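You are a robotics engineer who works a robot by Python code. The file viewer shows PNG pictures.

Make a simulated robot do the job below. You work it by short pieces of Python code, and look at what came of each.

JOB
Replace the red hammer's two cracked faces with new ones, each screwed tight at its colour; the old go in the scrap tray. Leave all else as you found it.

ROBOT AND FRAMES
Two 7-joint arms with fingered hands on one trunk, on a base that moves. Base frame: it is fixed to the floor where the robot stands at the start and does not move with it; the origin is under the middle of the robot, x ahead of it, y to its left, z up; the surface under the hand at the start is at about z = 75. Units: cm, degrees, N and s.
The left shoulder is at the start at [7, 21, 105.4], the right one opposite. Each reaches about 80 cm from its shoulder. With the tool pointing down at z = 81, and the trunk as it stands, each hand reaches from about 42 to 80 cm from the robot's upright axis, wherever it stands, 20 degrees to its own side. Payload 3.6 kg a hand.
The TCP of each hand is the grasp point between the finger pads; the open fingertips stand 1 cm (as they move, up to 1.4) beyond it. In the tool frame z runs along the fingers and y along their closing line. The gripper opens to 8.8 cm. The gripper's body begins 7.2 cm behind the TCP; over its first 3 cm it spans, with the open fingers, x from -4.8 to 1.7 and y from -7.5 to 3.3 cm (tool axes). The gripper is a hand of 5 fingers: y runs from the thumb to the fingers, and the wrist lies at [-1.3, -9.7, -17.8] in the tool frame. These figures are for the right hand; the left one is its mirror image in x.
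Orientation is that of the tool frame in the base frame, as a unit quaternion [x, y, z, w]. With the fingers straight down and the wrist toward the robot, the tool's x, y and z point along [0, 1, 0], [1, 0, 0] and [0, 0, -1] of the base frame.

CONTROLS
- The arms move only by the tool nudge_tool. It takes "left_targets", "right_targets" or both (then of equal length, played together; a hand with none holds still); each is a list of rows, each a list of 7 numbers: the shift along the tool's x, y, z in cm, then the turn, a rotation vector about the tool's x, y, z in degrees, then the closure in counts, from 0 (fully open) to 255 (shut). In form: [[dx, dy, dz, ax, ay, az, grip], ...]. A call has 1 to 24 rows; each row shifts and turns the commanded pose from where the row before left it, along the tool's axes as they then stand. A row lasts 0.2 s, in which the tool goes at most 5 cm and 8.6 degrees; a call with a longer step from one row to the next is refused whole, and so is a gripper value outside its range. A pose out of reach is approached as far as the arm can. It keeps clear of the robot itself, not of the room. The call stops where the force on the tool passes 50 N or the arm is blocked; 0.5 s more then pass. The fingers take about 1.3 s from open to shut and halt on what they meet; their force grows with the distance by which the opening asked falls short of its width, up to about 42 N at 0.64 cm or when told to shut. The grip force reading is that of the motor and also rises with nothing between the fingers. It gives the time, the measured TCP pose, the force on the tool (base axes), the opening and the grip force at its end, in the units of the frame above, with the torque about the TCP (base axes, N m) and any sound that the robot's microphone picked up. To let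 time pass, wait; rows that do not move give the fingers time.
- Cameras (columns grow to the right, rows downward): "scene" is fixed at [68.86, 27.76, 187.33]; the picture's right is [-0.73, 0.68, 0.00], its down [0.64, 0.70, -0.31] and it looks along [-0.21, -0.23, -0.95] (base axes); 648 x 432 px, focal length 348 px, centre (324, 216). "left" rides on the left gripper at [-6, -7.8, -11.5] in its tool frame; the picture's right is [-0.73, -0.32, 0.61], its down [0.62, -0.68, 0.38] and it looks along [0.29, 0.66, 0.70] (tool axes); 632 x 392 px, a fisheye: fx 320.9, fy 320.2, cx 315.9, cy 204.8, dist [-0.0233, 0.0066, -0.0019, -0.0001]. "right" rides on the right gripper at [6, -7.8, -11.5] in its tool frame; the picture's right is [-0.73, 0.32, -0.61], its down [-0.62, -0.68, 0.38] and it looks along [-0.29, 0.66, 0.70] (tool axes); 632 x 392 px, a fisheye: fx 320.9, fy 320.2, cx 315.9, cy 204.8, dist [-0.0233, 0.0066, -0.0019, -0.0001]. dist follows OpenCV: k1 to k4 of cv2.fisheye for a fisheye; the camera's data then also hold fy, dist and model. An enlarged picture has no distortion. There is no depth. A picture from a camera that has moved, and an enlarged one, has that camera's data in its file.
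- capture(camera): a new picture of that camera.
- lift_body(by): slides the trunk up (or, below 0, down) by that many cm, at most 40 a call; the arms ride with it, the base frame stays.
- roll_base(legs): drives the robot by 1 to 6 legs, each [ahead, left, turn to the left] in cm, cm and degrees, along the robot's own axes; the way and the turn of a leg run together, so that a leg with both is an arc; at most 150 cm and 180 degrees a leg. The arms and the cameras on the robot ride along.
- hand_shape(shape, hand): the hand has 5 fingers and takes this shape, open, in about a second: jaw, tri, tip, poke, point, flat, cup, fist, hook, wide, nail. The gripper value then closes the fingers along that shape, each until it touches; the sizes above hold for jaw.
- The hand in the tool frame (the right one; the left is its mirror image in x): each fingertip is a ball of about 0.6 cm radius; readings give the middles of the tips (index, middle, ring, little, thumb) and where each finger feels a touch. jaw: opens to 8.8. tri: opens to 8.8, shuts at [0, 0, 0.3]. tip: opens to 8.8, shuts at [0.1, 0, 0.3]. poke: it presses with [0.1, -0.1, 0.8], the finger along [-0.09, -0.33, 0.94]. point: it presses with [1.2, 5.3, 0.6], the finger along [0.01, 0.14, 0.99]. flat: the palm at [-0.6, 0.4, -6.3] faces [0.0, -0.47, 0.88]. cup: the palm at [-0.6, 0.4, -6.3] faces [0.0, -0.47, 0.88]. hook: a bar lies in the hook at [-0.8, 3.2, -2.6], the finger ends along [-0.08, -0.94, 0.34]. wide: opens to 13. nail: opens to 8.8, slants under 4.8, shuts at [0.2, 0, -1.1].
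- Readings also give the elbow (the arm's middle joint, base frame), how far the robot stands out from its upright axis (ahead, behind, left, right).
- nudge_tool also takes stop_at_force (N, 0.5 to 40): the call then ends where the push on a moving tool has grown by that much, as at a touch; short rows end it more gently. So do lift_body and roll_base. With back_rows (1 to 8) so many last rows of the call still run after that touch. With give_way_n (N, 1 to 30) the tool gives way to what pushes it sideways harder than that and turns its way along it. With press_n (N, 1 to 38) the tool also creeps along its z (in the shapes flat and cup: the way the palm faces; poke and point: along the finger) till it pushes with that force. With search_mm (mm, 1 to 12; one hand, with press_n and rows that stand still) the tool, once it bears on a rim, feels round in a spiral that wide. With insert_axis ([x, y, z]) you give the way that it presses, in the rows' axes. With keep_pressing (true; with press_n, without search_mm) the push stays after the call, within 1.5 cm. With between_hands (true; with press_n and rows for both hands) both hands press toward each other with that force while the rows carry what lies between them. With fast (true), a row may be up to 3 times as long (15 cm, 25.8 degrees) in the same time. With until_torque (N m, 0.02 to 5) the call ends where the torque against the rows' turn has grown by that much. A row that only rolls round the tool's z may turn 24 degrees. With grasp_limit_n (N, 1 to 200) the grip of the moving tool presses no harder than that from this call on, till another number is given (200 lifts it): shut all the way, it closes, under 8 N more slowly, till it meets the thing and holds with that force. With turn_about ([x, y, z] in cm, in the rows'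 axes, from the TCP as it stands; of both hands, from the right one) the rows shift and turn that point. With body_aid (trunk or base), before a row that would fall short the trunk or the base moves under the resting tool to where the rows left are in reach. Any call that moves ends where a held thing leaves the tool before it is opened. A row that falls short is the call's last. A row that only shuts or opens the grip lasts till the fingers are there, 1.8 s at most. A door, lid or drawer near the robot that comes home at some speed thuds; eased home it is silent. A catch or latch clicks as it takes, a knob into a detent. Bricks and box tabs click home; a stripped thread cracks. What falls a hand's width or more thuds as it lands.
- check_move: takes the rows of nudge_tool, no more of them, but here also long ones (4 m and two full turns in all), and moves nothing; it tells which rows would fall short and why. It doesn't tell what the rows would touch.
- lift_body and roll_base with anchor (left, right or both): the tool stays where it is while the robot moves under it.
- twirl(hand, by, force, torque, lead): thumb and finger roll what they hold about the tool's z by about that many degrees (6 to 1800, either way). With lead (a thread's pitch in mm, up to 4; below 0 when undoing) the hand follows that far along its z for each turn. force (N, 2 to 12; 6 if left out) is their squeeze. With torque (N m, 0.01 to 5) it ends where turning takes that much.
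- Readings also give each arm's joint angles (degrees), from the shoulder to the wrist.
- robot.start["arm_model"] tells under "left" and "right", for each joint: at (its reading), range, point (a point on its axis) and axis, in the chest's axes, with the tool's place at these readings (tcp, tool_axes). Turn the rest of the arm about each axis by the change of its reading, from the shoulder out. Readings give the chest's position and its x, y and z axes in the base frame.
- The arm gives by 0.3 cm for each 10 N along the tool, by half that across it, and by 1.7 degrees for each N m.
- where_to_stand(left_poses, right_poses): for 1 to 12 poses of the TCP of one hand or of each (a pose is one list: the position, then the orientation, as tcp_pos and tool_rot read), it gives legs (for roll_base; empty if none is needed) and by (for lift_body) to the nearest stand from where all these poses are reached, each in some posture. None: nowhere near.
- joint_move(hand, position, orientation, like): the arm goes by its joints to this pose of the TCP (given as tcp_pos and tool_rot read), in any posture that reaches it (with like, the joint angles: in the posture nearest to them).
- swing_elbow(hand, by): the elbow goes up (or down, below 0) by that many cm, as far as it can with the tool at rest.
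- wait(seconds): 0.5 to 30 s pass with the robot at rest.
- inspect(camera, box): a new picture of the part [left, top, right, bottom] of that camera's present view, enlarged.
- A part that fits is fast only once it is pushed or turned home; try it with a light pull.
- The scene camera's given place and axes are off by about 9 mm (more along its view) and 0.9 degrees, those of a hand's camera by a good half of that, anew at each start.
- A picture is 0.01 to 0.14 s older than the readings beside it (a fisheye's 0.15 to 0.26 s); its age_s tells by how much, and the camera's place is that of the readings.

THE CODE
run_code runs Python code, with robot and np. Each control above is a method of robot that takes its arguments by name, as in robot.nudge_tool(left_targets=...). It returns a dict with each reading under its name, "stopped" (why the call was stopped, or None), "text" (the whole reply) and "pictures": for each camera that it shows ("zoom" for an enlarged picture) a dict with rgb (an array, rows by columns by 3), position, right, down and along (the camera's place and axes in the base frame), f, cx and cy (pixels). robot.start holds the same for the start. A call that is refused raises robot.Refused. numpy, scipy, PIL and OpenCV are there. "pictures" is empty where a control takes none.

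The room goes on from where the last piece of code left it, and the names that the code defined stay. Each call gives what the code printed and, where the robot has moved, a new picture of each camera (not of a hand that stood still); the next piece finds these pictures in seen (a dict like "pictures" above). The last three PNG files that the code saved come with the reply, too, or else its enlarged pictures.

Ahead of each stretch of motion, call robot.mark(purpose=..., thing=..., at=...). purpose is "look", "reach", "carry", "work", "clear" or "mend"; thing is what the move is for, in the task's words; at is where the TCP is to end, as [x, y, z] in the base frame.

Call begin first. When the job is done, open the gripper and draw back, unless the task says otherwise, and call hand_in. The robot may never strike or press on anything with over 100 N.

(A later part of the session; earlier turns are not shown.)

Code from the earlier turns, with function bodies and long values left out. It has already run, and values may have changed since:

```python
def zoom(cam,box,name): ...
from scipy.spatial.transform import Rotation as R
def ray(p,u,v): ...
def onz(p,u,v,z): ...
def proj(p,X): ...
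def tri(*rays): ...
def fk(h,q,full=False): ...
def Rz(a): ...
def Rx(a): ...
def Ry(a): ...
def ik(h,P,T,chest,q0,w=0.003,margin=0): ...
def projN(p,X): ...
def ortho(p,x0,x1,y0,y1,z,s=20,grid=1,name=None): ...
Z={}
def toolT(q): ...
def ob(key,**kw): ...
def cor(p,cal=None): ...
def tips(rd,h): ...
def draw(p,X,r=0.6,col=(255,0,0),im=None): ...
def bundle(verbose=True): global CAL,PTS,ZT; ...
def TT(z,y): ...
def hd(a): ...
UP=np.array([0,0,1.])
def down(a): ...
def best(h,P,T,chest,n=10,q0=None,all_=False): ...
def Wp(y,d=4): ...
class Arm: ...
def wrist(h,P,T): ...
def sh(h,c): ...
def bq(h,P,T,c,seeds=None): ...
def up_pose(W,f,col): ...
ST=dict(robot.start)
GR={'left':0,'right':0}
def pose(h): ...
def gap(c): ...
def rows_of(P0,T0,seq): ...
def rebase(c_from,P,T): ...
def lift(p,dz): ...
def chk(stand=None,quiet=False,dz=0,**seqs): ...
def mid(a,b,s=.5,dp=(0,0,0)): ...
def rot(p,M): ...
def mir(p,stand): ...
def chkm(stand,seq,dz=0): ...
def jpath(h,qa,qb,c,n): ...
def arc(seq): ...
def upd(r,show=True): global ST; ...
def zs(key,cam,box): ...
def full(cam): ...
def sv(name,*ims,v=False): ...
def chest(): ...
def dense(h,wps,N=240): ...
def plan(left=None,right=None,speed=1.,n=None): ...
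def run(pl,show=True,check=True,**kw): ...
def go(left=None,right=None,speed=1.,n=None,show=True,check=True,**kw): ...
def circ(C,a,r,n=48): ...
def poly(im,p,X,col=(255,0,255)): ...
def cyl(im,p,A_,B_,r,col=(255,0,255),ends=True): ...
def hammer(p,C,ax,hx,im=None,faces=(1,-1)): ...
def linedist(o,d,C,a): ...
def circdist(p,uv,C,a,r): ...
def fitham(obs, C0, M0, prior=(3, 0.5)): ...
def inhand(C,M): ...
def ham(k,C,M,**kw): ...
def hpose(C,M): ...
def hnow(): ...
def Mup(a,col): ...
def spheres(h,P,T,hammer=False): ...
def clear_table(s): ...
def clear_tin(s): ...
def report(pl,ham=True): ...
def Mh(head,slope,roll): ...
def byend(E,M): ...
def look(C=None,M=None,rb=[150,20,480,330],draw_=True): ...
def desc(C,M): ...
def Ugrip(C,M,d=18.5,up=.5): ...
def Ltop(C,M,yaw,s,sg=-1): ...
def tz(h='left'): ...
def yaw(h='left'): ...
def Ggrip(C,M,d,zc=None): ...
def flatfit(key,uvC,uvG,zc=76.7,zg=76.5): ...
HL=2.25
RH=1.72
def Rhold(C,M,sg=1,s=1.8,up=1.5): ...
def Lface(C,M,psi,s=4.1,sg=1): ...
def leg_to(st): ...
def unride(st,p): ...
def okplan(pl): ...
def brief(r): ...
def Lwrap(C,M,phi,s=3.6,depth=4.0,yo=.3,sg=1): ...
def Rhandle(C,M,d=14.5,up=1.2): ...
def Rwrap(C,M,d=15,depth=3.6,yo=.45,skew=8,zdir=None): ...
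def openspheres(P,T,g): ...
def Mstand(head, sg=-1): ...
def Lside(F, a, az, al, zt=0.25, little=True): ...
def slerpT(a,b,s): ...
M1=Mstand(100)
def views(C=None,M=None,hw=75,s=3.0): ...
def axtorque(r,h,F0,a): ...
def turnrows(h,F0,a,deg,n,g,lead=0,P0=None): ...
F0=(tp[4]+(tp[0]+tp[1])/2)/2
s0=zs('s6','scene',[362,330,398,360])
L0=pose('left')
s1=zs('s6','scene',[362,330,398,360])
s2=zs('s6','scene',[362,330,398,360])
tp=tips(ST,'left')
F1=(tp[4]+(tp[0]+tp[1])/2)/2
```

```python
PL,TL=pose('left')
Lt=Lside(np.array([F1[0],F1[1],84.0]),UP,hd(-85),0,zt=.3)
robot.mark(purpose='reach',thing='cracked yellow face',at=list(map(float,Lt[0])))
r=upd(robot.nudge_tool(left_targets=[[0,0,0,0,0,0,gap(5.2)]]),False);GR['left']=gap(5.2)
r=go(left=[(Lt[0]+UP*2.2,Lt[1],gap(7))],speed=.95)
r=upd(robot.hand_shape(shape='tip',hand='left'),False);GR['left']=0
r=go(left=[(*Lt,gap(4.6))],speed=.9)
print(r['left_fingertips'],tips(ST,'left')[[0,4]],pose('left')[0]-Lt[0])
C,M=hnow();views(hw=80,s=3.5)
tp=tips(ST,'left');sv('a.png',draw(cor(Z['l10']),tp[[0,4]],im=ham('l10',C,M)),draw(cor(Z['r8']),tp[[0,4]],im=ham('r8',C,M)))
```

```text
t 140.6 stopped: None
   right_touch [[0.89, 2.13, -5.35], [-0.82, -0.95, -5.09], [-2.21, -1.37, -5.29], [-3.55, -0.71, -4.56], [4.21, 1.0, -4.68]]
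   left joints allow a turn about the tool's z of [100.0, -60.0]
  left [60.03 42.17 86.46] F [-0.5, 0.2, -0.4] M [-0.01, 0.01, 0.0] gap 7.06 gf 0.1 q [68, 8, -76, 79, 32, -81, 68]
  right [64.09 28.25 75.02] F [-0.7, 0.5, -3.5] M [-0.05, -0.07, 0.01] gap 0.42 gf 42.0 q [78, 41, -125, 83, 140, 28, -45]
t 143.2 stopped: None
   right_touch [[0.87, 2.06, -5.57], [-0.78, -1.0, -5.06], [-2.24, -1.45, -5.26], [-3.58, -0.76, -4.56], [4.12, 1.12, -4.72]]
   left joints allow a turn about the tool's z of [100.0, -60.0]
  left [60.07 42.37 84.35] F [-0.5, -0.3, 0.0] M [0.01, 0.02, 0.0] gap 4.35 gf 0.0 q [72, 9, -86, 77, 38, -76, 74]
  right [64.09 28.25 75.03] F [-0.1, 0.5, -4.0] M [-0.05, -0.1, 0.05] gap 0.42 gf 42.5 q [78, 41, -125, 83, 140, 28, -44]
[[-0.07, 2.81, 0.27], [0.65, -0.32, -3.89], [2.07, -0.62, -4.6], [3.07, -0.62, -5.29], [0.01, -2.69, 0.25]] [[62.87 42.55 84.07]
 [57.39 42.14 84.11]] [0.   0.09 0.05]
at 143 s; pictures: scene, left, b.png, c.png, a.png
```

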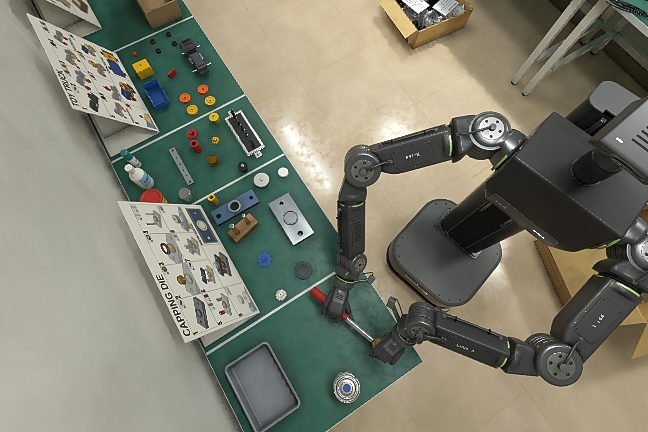

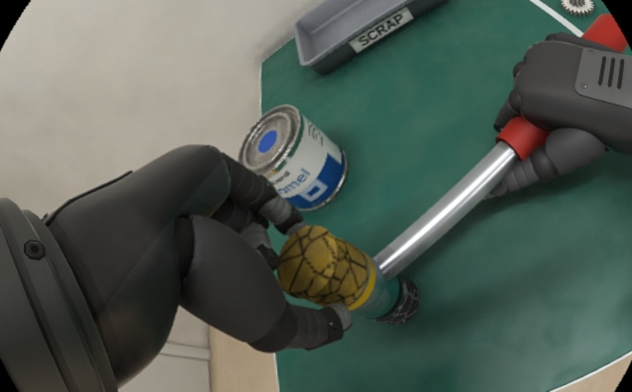

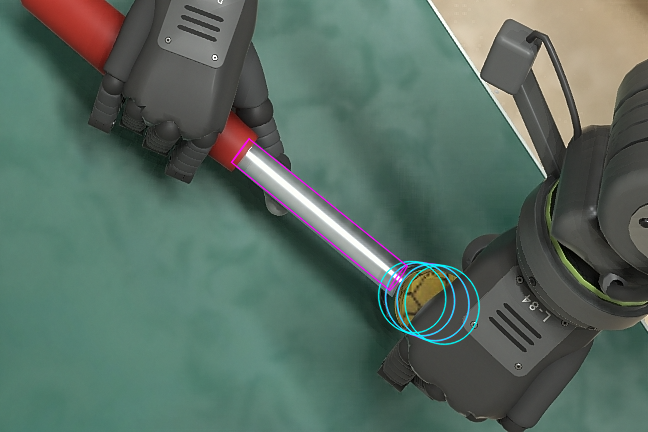

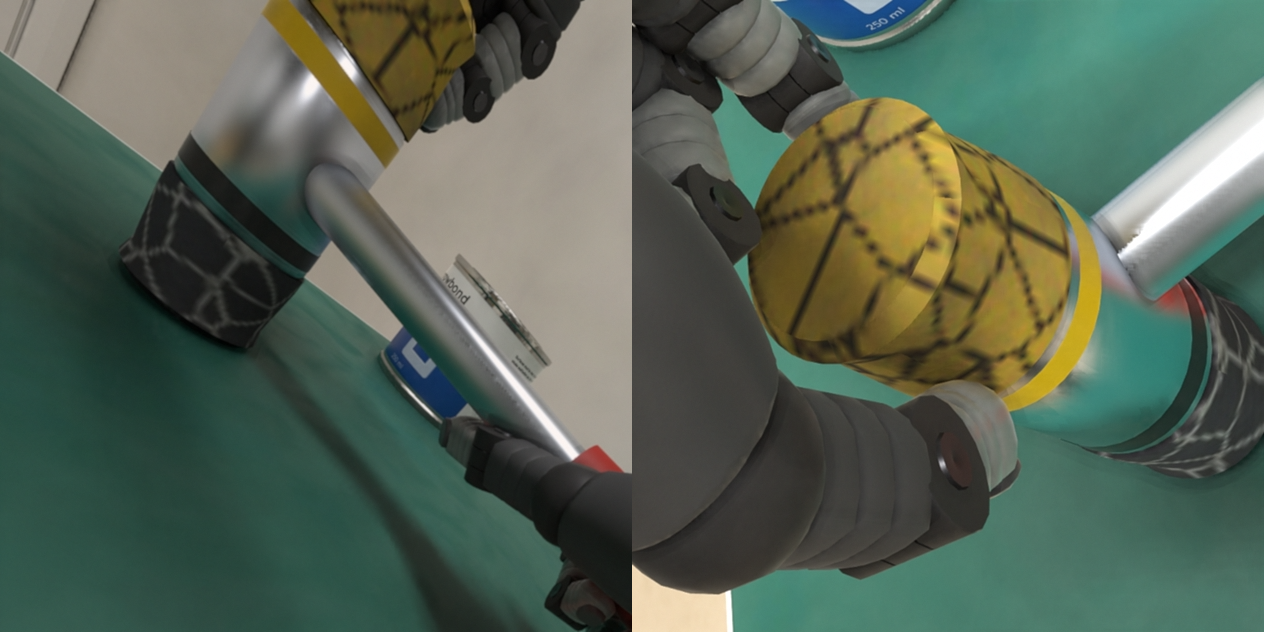

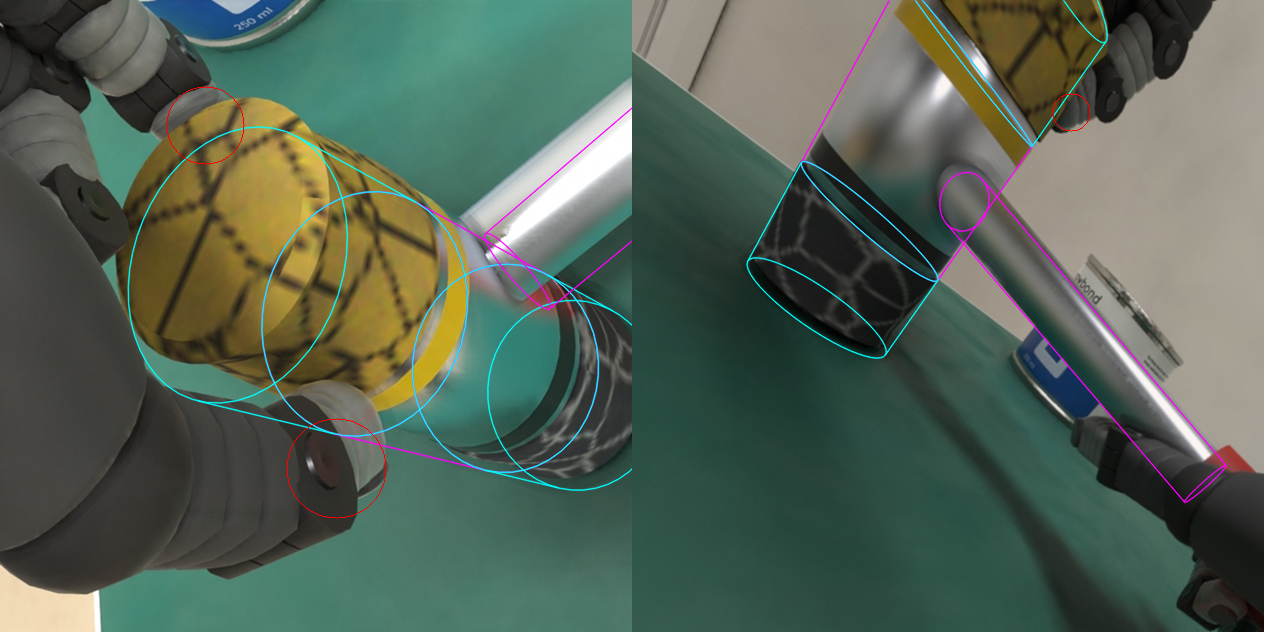

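```python
robot.mark(purpose='work',thing='cracked yellow face',at=list(map(float,pose('left')[0]+[0,0,.6])))
r0a=zs('r9','right',[130,0,230,60])
r=robot.twirl(hand='left',by=-360,lead=-1.5,force=7);print(r['text'][:700]);upd(r)
views(hw=80,s=3.5)
sv('a.png',r0a,zs('r9','right',[130,0,230,60]))
```

```text
time: 195.2
left_tcp_pos: [60.13, 42.15, 84.68]
left_tool_rot: [0.679, 0.734, -0.002, -0.003]
left_force: [-0.1, 0.0, -1.1]
left_mean force: [0.26, 0.23, 0.3]
left_ft_torque: [-0.01, 0.03, -0.02]
left_finger_gap: 3.61
left_finger_force: 0.0
left_shape: tip
left_fingertips: [[-0.04, 2.57, 0.42], [0.69, -0.24, -3.98], [2.06, -0.66, -4.82], [3.07, -0.62, -5.29], [0.0, -2.43, 0.31]]
left_joint angles: [92.1, 5.4, -113.6, 77.1, 57.4, -60.2, 87.8]
left_elbow: [36.03, 66.12, 113.26]
right_tcp_pos: [64.19, 28.44, 75.42]
right_tool_rot: [0.494, 0.836, 0.199, 0.136]
right_force: [-0.4, 0.6, -5.7]
right_mean force: [-0.3, -0.02, -5.38]
right_ft_torque: [-0.22, -0.12, -0.01]
right_finger_gap: 0.44
right
t 195.2 stopped: None
   left_mean force [0.26, 0.23, 0.3]
   right_mean force [-0.3, -0.02, -5.38]
   right_touch [[0.9, 2.09, -5.47], [-0.83, -0.97, -5.18], [-2.25, -1.42, -5.39], [-3.59, -0.72, -4.58], [4.22, 1.15, -4.7]]
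   fingers rolled -360.0
   strokes 5
  left [60.13 42.15 84.68] F [-0.1, 0.0, -1.1] M [-0.01, 0.03, -0.02] gap 3.61 gf 0.0 q [92, 5, -114, 77, 57, -60, 88]
  right [64.19 28.44 75.42] F [-0.4, 0.6, -5.7] M [-0.22, -0.12, -0.01] gap 0.44 gf 42.0 q [78, 41, -124, 83, 140, 27, -44]
at 195 s; pictures: scene, left, b.png, c.png, a.png
```

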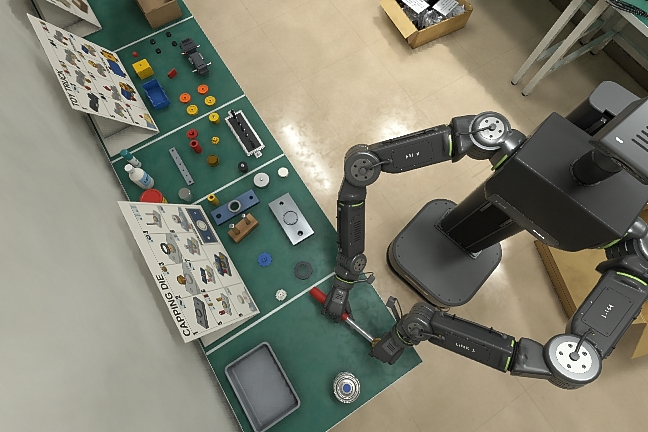

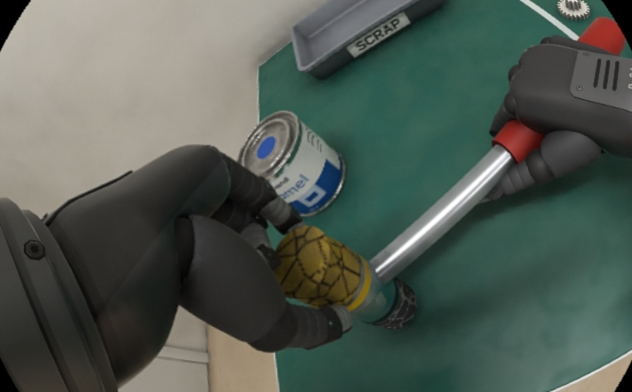

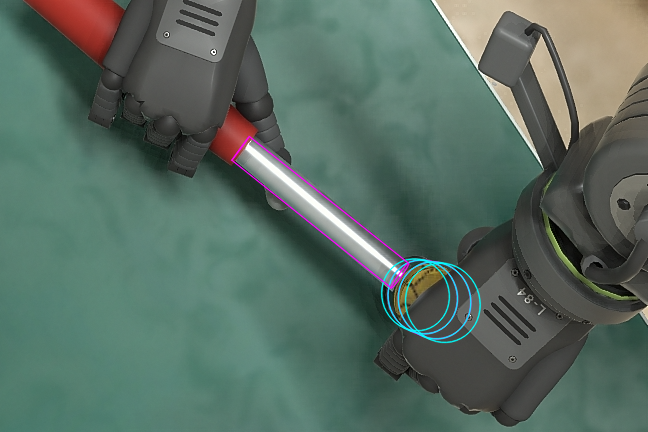

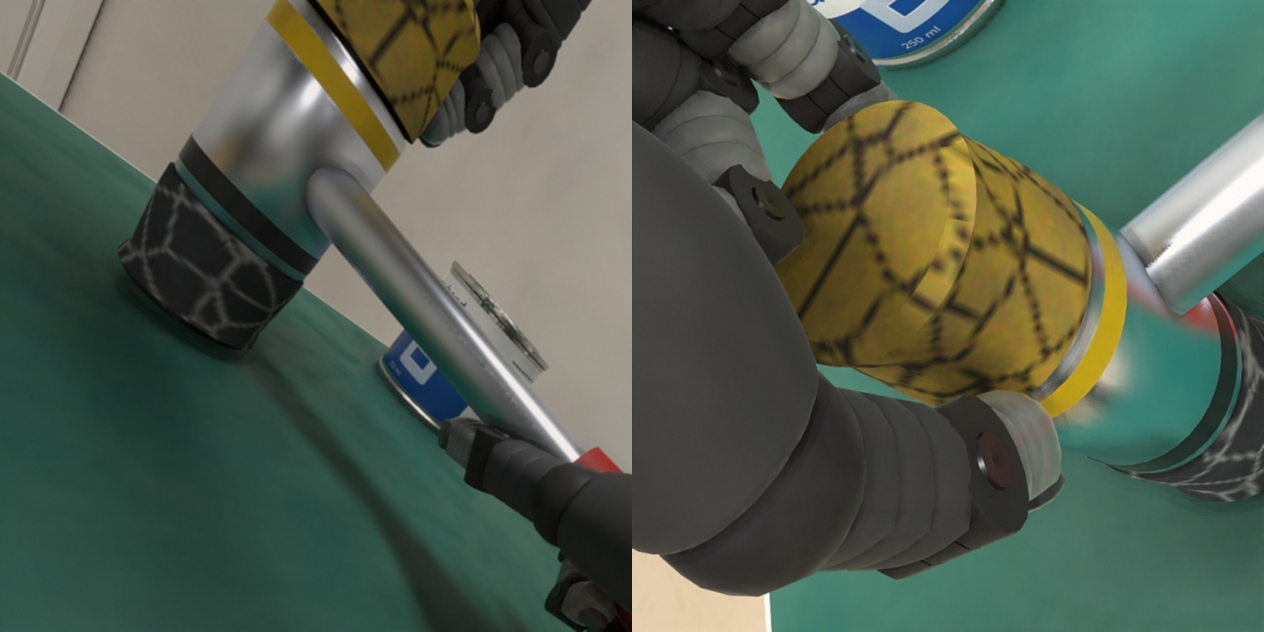

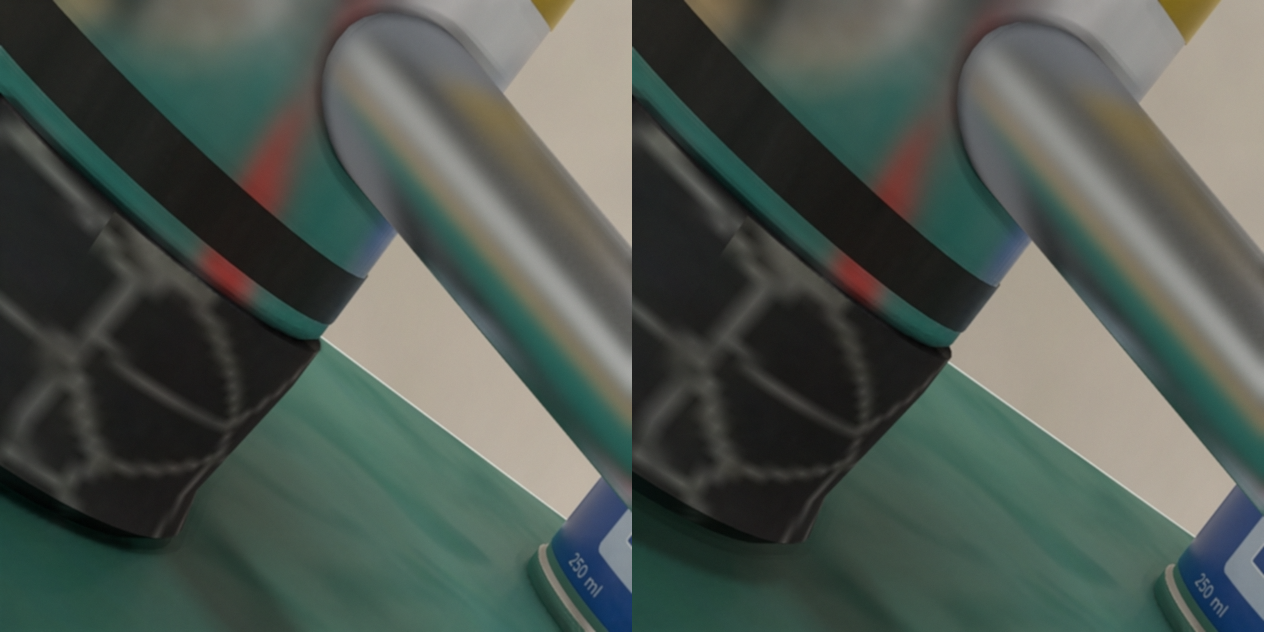

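```python
a=zs('r9','right',[110,0,290,6]);b=zs('l9','left',[335,255,395,315]);sv('a.png',a,b)
C,M=hnow();print(C,M[:,1]);p=cor(Z['r9']);d=np.linalg.norm(C+UP*2.3-p['position']);print('px/cm',p['f']/d)
```

```text
[59.9  42.1  80.77] [-0.01  0.02 -1.  ]
px/cm 42.9288060598365
at 195 s; pictures: a.png
```

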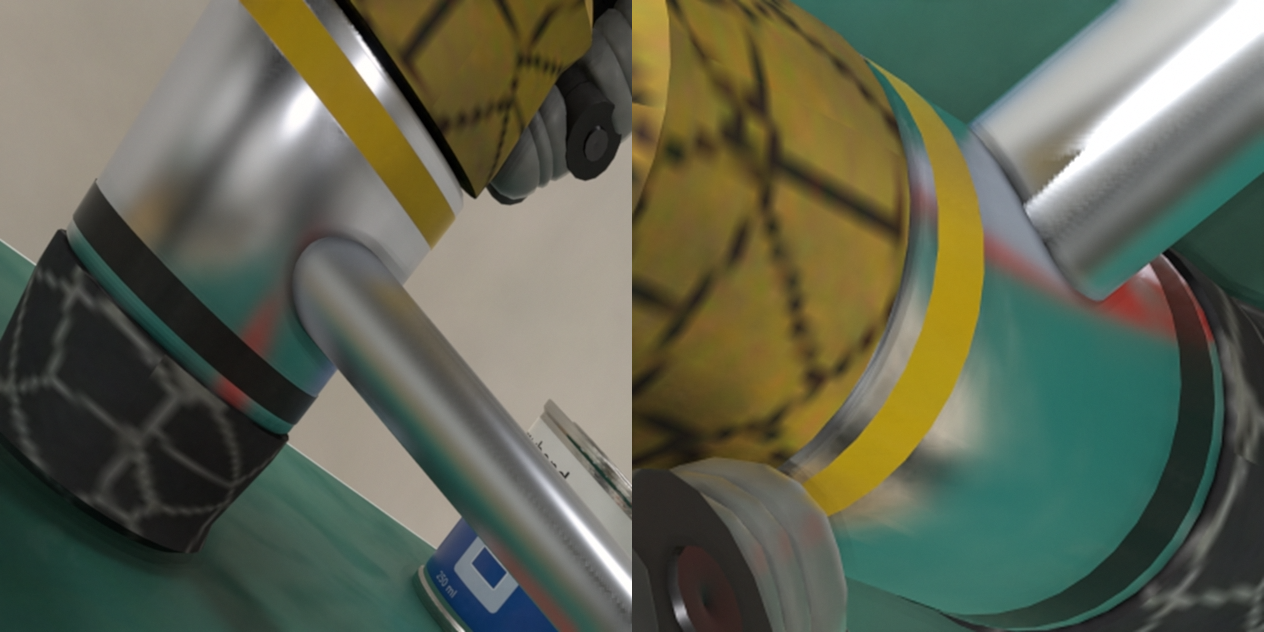

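```python
obs=[('r9','head',[(205,12),(150,95),(105,168),(458,212),(420,262),(325,378)]),('r9',('circ',HL,RH),[(68,235),(130,315),(200,382),(285,436)]),('r9',('circ',-HL,RH),[(352,30),(410,110),(462,195)]),
('r9','shaft',[(400,285),(480,378),(620,548),(345,378),(430,475),(550,618)]),
('l9','head',[(275,85),(325,118),(240,590)]),('l9',('circ',HL,RH),[(590,380),(570,500),(510,580)]),('l9','shaft',[(360,105),(470,10),(500,265),(620,180)])]
C,M=fitham(obs,*hnow());print(C,M,C-M[:,1]*3.9,pose('left'),inhand(C,M))
sv('a.png',ham('r9',C,M),ham('l9',C,M));sv('b.png',ham('l10',C,M),ham('s5',C,M))
```

```text
fit rms 0.067 max 0.16
[60.06 42.06 80.71] [[-0.17 -0.03 -0.98]
 [ 0.98  0.02 -0.17]
 [ 0.03 -1.    0.03]] [60.2  41.97 84.6 ] (array([60.13, 42.15, 84.68]), array([[-0.08,  1.  , -0.01],
       [ 1.  ,  0.08,  0.  ],
       [ 0.  , -0.01, -1.  ]])) (array([13.77,  5.19, -3.72]), array([[ 0.95,  0.07,  0.32],
       [ 0.31, -0.48, -0.82],
       [ 0.1 ,  0.87, -0.48]]))
at 195 s; pictures: a.png, b.png
```

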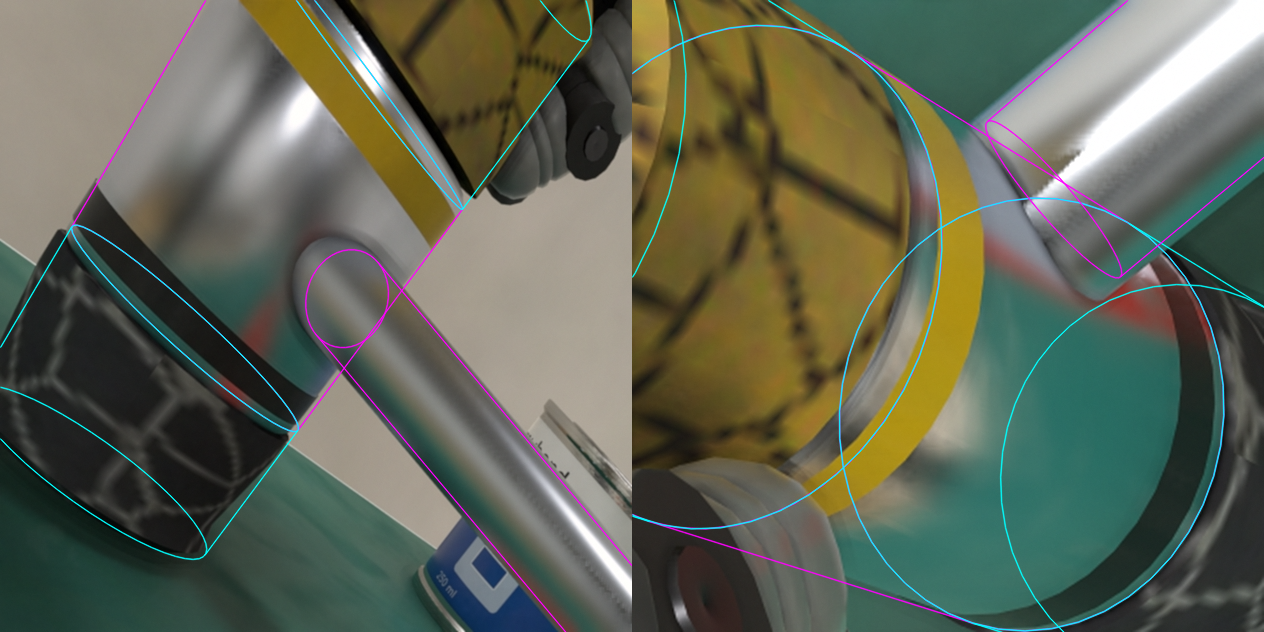

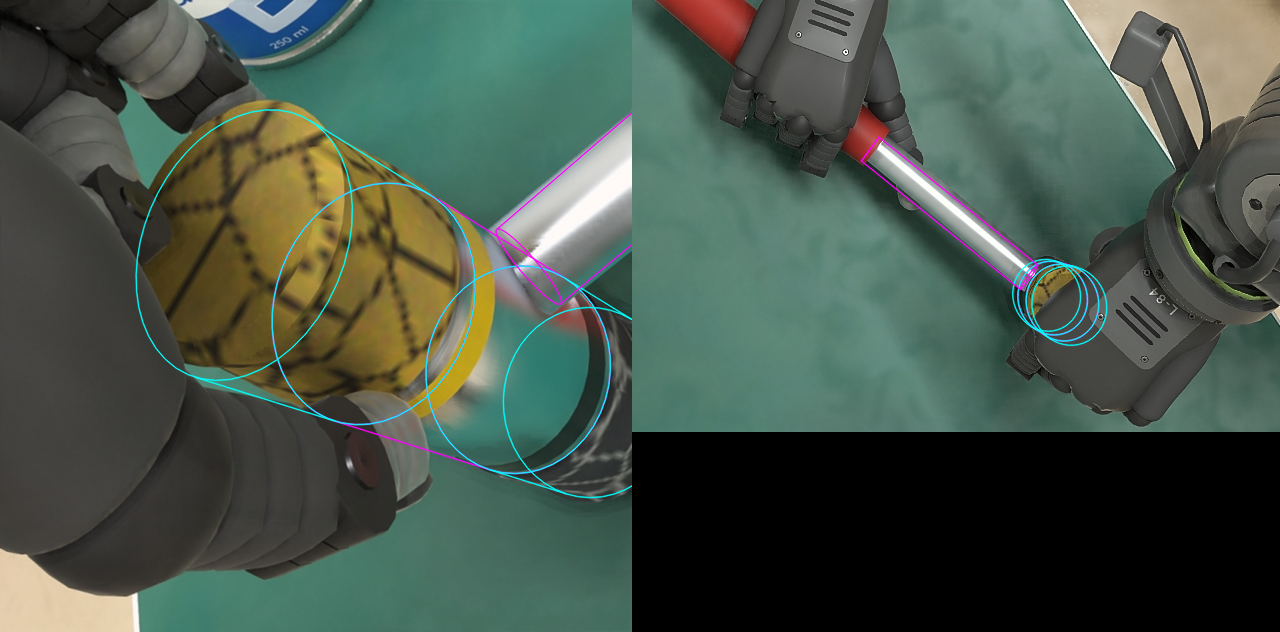

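```python
HI=inhand(C,M)
C1=np.array([60.05,42.1,80.05]);Rt=hpose(C1,M1)
PL,TL=pose('left');Lc=np.array([60.05,42.17,84.4]);T0=down(5) if False else TT(-UP,hd(5))
def rollT(T,d):return T@Rz(d)
n=4
seqL=[(PL+(Lc-PL)*(k+1)/n,slerpT(TL,T0,(k+1)/n)@Rz(88*(k+1)/n),gap(4.6)) for k in range(n)]
seqR=[(*mid(pose('right'),Rt,(k+1)/n)[:2],255) for k in range(n)]
seqL=[(PL,rollT(TL,22*(k+1)),gap(4.6)) for k in range(4)];T1=rollT(T0,88)
seqL+=[(Lc,T1,gap(4.6))];seqR+=[seqR[-1]]
print(okplan({'left':seqL,'right':seqR}))
robot.mark(purpose='work',thing='cracked yellow face',at=list(map(float,Lc)))
r=run({'left':seqL,'right':seqR})
print(pose('left')[0]-Lc,np.degrees(R.from_matrix(T1.T@pose('left')[1]).as_rotvec()))
rows=[[0,0,0,0,0,0,255]]+[[0,0,0,0,0,-23.5,255]]*6
print(robot.check_move(left_targets=rows)['text'][:300])
```

```text
every row is in reach
t 196.7 stopped: None
   right_touch [[0.91, 2.12, -5.42], [-0.94, -0.99, -5.15], [-2.22, -1.51, -5.39], [-3.58, -0.7, -4.57], [4.24, 1.12, -4.73]]
   left joints allow a turn about the tool's z of [10.0, -30.0]
   right joints allow a turn about the tool's z of [20.0, -10.0]
  left [60.01 42.08 84.28] F [-0.5, 0.4, 0.1] M [-0.01, 0.02, -0.02] gap 4.46 gf 0.0 q [78, 8, -90, 50, 113, -57, -56]
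  right [64.35 28.27 75.26] F [0.1, -0.5, -3.7] M [0.0, -0.1, -0.04] gap 0.44 gf 41.9 q [78, 41, -124, 83, 139, 29, -45]
[-0.04 -0.09 -0.12] [-0.11 -0.12 -0.11]
every row is in reach
left fingertips at the last pose, as now bent (base frame): [[61.6, 44.5, 83.9], [59.3, 42.3, 88.3], [58.0, 42.8, 89.0], [57.1, 43.1, 89.5], [58.5, 39.7, 84.1]]
at 197 s; pictures: scene, left
```

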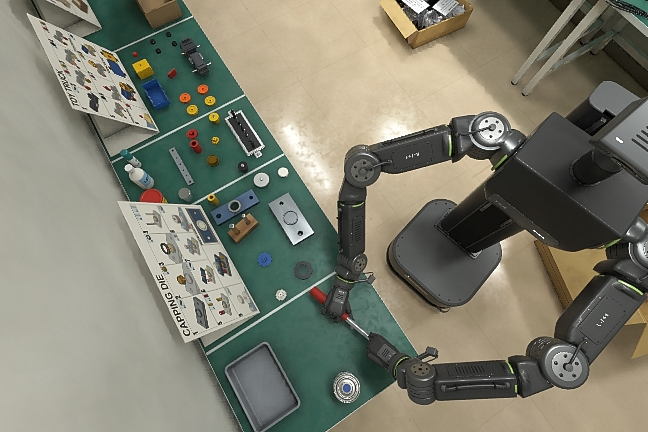

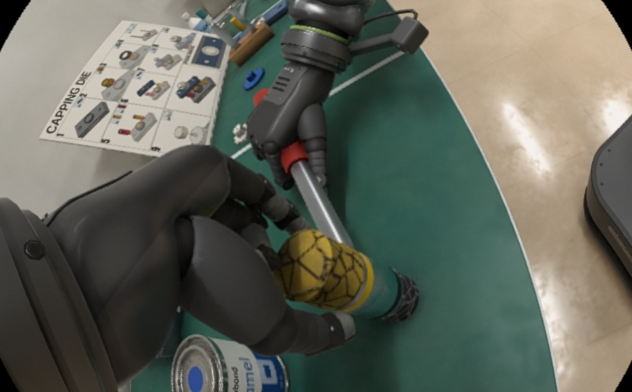

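```python
g0=zs('r9','right',[110,0,290,6])
r=upd(robot.nudge_tool(left_targets=rows,grasp_limit_n=9));GR['left']=255
print(r['left_fingertips'])
sv('a.png',g0,zs('r9','right',[110,0,290,6]))
```

```text
t 199.6 stopped: None
   left_touch [[-0.08, 1.58, 0.4], None, None, None, [0.1, -1.82, 0.31]]
   right_touch [[0.85, 2.1, -5.6], [-0.79, -1.09, -5.17], [-2.15, -1.47, -5.58], [-3.63, -0.73, -4.58], [4.21, 1.1, -4.81]]
   left joints allow a turn about the tool's z of [90.0, 0.0]
  left [60.21 42.14 84.28] F [0.4, 0.3, 0.1] M [-0.02, 0.03, 0.0] gap 2.51 gf 9.1 q [91, -17, -126, 46, 83, -81, 120]
  right [64.38 28.32 75.25] F [1.1, -1.2, -3.1] M [-0.03, -0.05, 0.04] gap 0.44 gf 42.2 q [76, 40, -124, 81, 137, 28, -44]
[[0.01, 1.88, 0.43], [0.66, -0.25, -4.86], [2.08, -0.4, -5.52], [3.05, -0.45, -6.01], [0.18, -2.24, 0.3]]
at 200 s; pictures: scene, left, a.png
```

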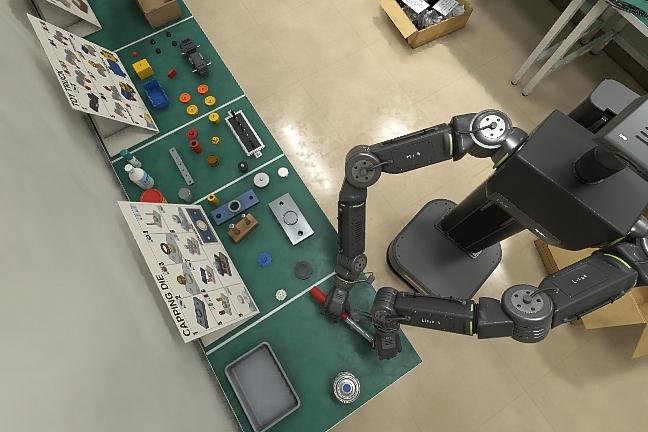

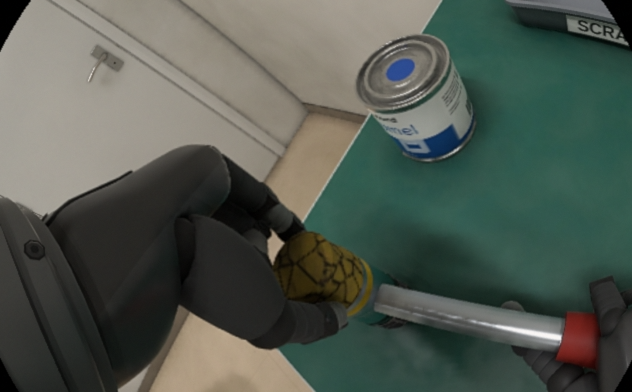

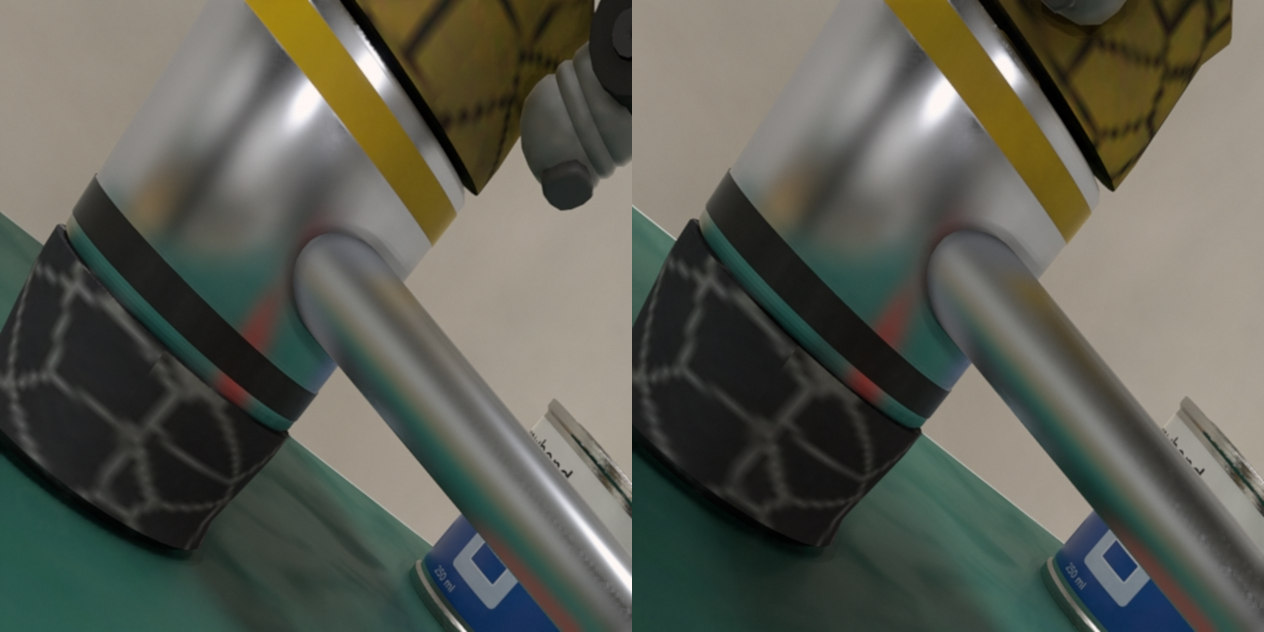

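```python
old=Z['l10'];zs('l12','left',[265,215,375,325])
a=ortho(cor(old),57.5,62.7,39.5,44.7,85.95,s=90,grid=0);b=ortho(cor(Z['l12']),57.5,62.7,39.5,44.7,85.45,s=90,grid=0)
sv('a.png',a,b);sv('b.png',Z['l12']['rgb'])
```

```text
at 200 s; pictures: a.png, b.png
```

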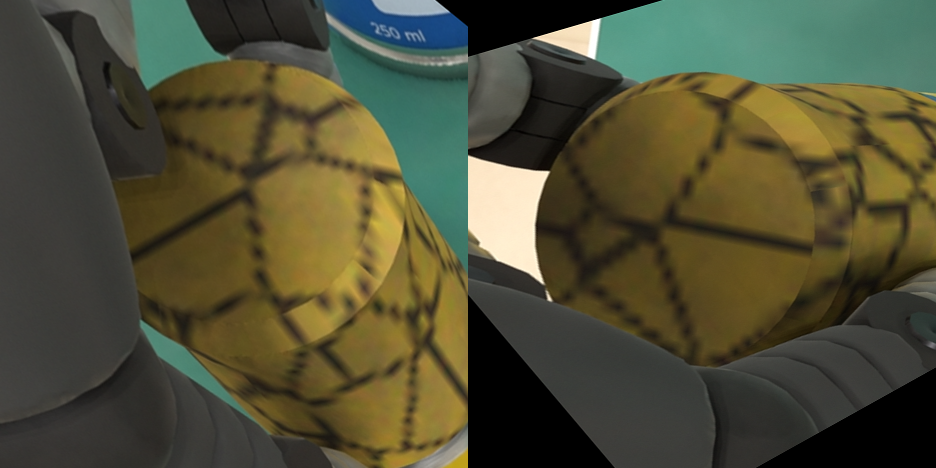

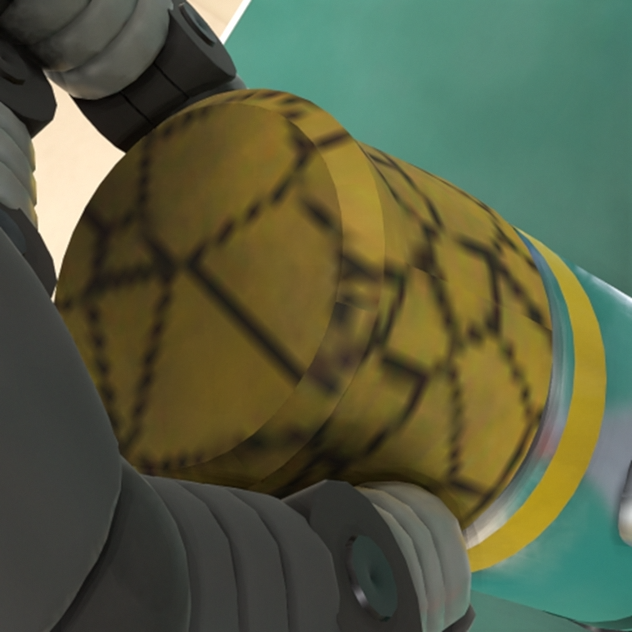

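```python
def stroke(Pc,Tstart,deg,lim=9,op=4.5,h='left',back=True,**kw):
    # open, wind back to Tstart at Pc, pinch, roll by deg about the tool's z
    P,T=pose(h);rows=[];g=gap(op)
    if back:
        if GR[h]>g+5:rows.append([0,0,0,0,0,0,g])
        tw=np.degrees(np.arctan2((T.T@Tstart)[1,0],(T.T@Tstart)[0,0]))
        if tw*deg>0 and abs(tw)>90:tw-=360*np.sign(deg)
        f=np.sign(tw)*min(7,abs(tw));rest=tw-f
        rows+=rows_of(P,T,[(Pc,Tstart@Rz(-rest),g)])
        n=int(np.ceil(abs(rest)/23.8));rows+=[[0,0,0,0,0,float(rest/n),g]]*n
    rows.append([0,0,0,0,0,0,255])
    n=int(np.ceil(abs(deg)/23.8));rows+=[[0,0,0,0,0,float(deg/n),255]]*n
    r=upd(robot.nudge_tool(**{h+'_targets':rows},grasp_limit_n=lim,**kw),False);GR[h]=255
    print('t',r['time'],r['stopped'],'P',r[h+'_tcp_pos'],'F',r[h+'_force'],'M',r[h+'_ft_torque'],'gap',r[h+'_finger_gap'],r[h+'_finger_force'],'tips',[r[h+'_fingertips'][i] for i in(0,4)],'R',r['right_force'],r['right_tcp_pos'],[(k,v) for k,v in r.items() if 'sound' in k or 'hear' in k])
    return r
def gapim():return zs('r9','right',[110,0,290,6])[0:260,230:632]
ims=[gapim()]
Lc=np.array([60.12,42.14,84.4])
for k in range(3):
    Lc=Lc+[0,0,.05];r=stroke(Lc,T1,-138)
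    ims.append(gapim())
    if r['stopped']:break
sv('a.png',np.hstack(ims[:2]),np.hstack(ims[2:]),v=True)
```

```text
t 205.4 None P [60.12, 42.09, 84.38] F [0.8, -0.5, 0.3] M [-0.02, 0.03, -0.06] gap 2.9 8.8 tips [[-0.03, 1.94, 0.43], [0.04, -2.32, 0.16]] R [-1.2, 1.0, -3.8] [64.35, 28.35, 75.24] []
t 211.4 None P [60.06, 42.09, 84.56] F [0.5, -2.4, 0.9] M [-0.04, 0.01, -0.05] gap 2.84 8.9 tips [[-0.13, 2.0, 0.44], [-0.15, -2.15, 0.38]] R [-0.4, 1.6, -0.9] [64.33, 28.35, 75.25] []
t 217.3 None P [60.03, 42.14, 84.55] F [0.8, -2.5, 0.4] M [0.02, -0.04, 0.0] gap 2.9 9.6 tips [[-0.11, 1.89, 0.26], [0.01, -2.12, 0.15]] R [-1.2, 2.0, -2.0] [64.4, 28.36, 75.21] []
at 217 s; pictures: scene, left, a.png
```

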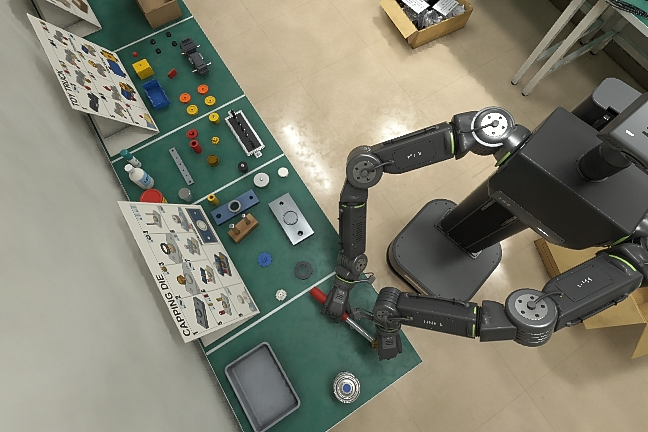

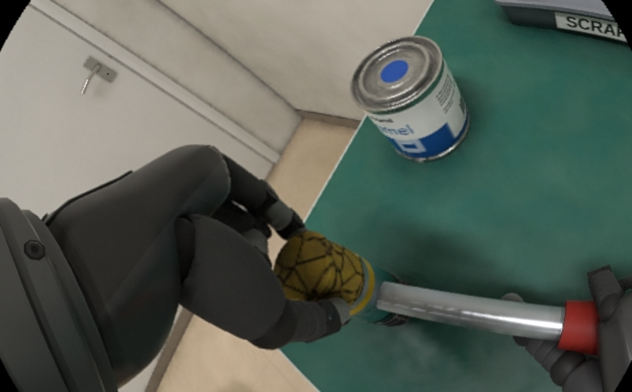

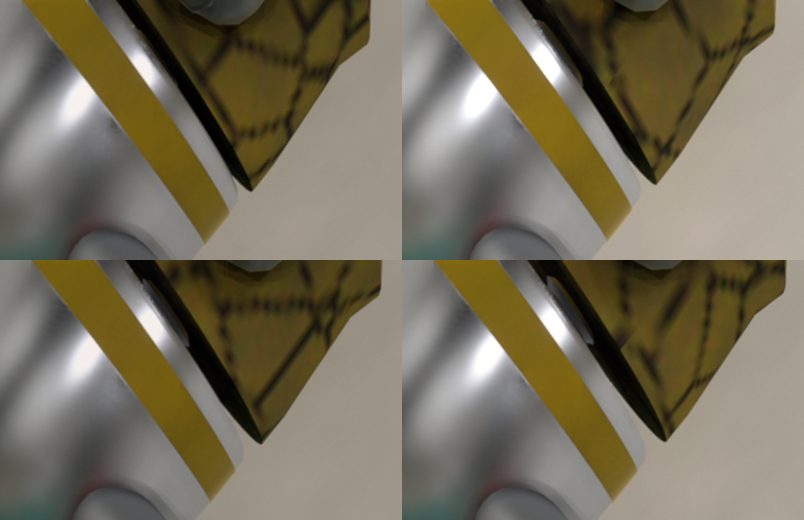

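```python
ims=[gapim()]
for k in range(3):
    Lc=Lc+[0,0,.05];r=stroke(Lc+[.0,.05,0],T1,-138)
    ims.append(gapim())
    if r['stopped']:break
sv('a.png',np.hstack(ims[:2]),np.hstack(ims[2:]),v=True)
```

```text
t 222.9 None P [60.18, 42.21, 84.66] F [-1.8, -2.3, -0.3] M [-0.08, 0.06, -0.07] gap 3.01 8.6 tips [[0.05, 2.09, 0.32], [0.01, -2.14, 0.19]] R [2.4, 0.8, -2.1] [64.4, 28.34, 75.19] []
t 228.9 None P [60.19, 42.19, 84.69] F [0.2, -5.3, 0.4] M [-0.05, 0.05, -0.09] gap 2.99 8.6 tips [[-0.05, 2.02, 0.25], [-0.16, -2.02, 0.25]] R [1.0, 3.3, -0.9] [64.41, 28.4, 75.14] []
t 235.3 None P [60.1, 42.29, 84.52] F [-2.0, -1.1, -0.5] M [-0.01, 0.01, -0.02] gap 3.06 5.7 tips [[-0.01, 2.13, 0.27], [0.15, -2.06, 0.21]] R [0.6, 1.8, -2.3] [64.31, 28.2, 75.25] []
at 235 s; pictures: scene, a.png
```

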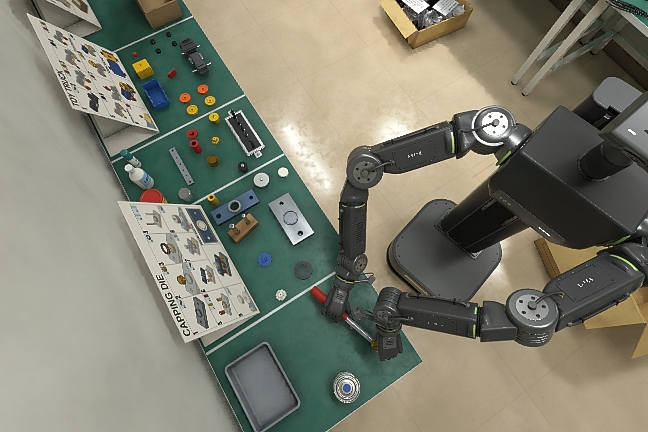

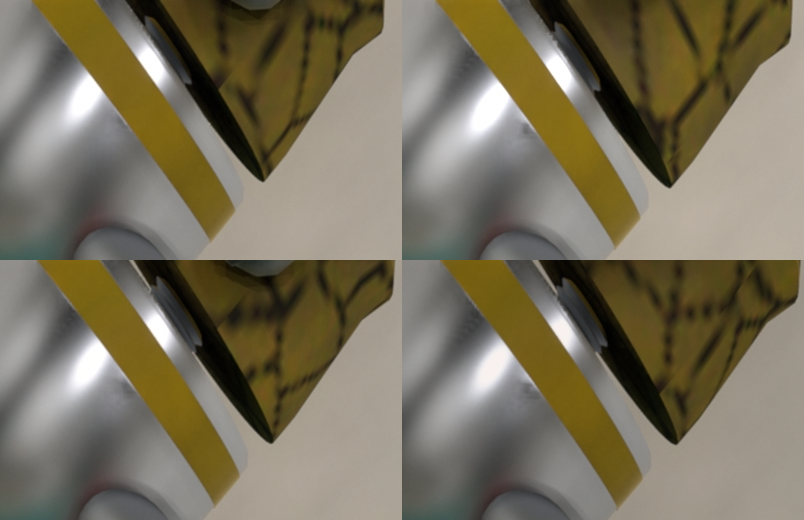

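```python
g0=gapim()
r=upd(robot.nudge_tool(left_targets=[[0,0,-.25,0,0,0,255]]*2+[[0,0,0,0,0,0,255]]*2,grasp_limit_n=9))
print(r['left_fingertips'])
sv('a.png',g0,gapim())
```

```text
t 236.3 stopped: None
   left_mean force [-1.45, -1.04, -4.73]
   left_touch [[-0.14, 1.64, 0.28], None, None, None, [-0.17, -1.49, 0.3]]
   right_mean force [1.55, 1.19, -0.68]
   right_touch [[0.84, 2.1, -5.45], [-0.85, -1.01, -5.36], [-2.1, -1.63, -5.56], [-3.54, -0.65, -4.49], [4.17, 1.11, -4.8]]
   left joints allow a turn about the tool's z of [90.0, -10.0]
  left [60.07 42.24 85.01] F [-2.7, -1.7, -4.8] M [0.02, -0.04, -0.04] gap 2.79 gf 9.2 q [90, -15, -122, 49, 77, -81, 119]
  right [64.4  28.37 75.31] F [2.1, 1.5, -0.7] M [0.25, 0.25, -0.23] gap 0.41 gf 42.0 q [73, 40, -122, 79, 135, 28, -42]
[[-0.01, 2.13, 0.27], [0.66, -0.16, -4.84], [2.1, -0.25, -5.44], [3.07, -0.42, -5.85], [0.0, -1.98, 0.21]]
at 236 s; pictures: scene, left, a.png
```

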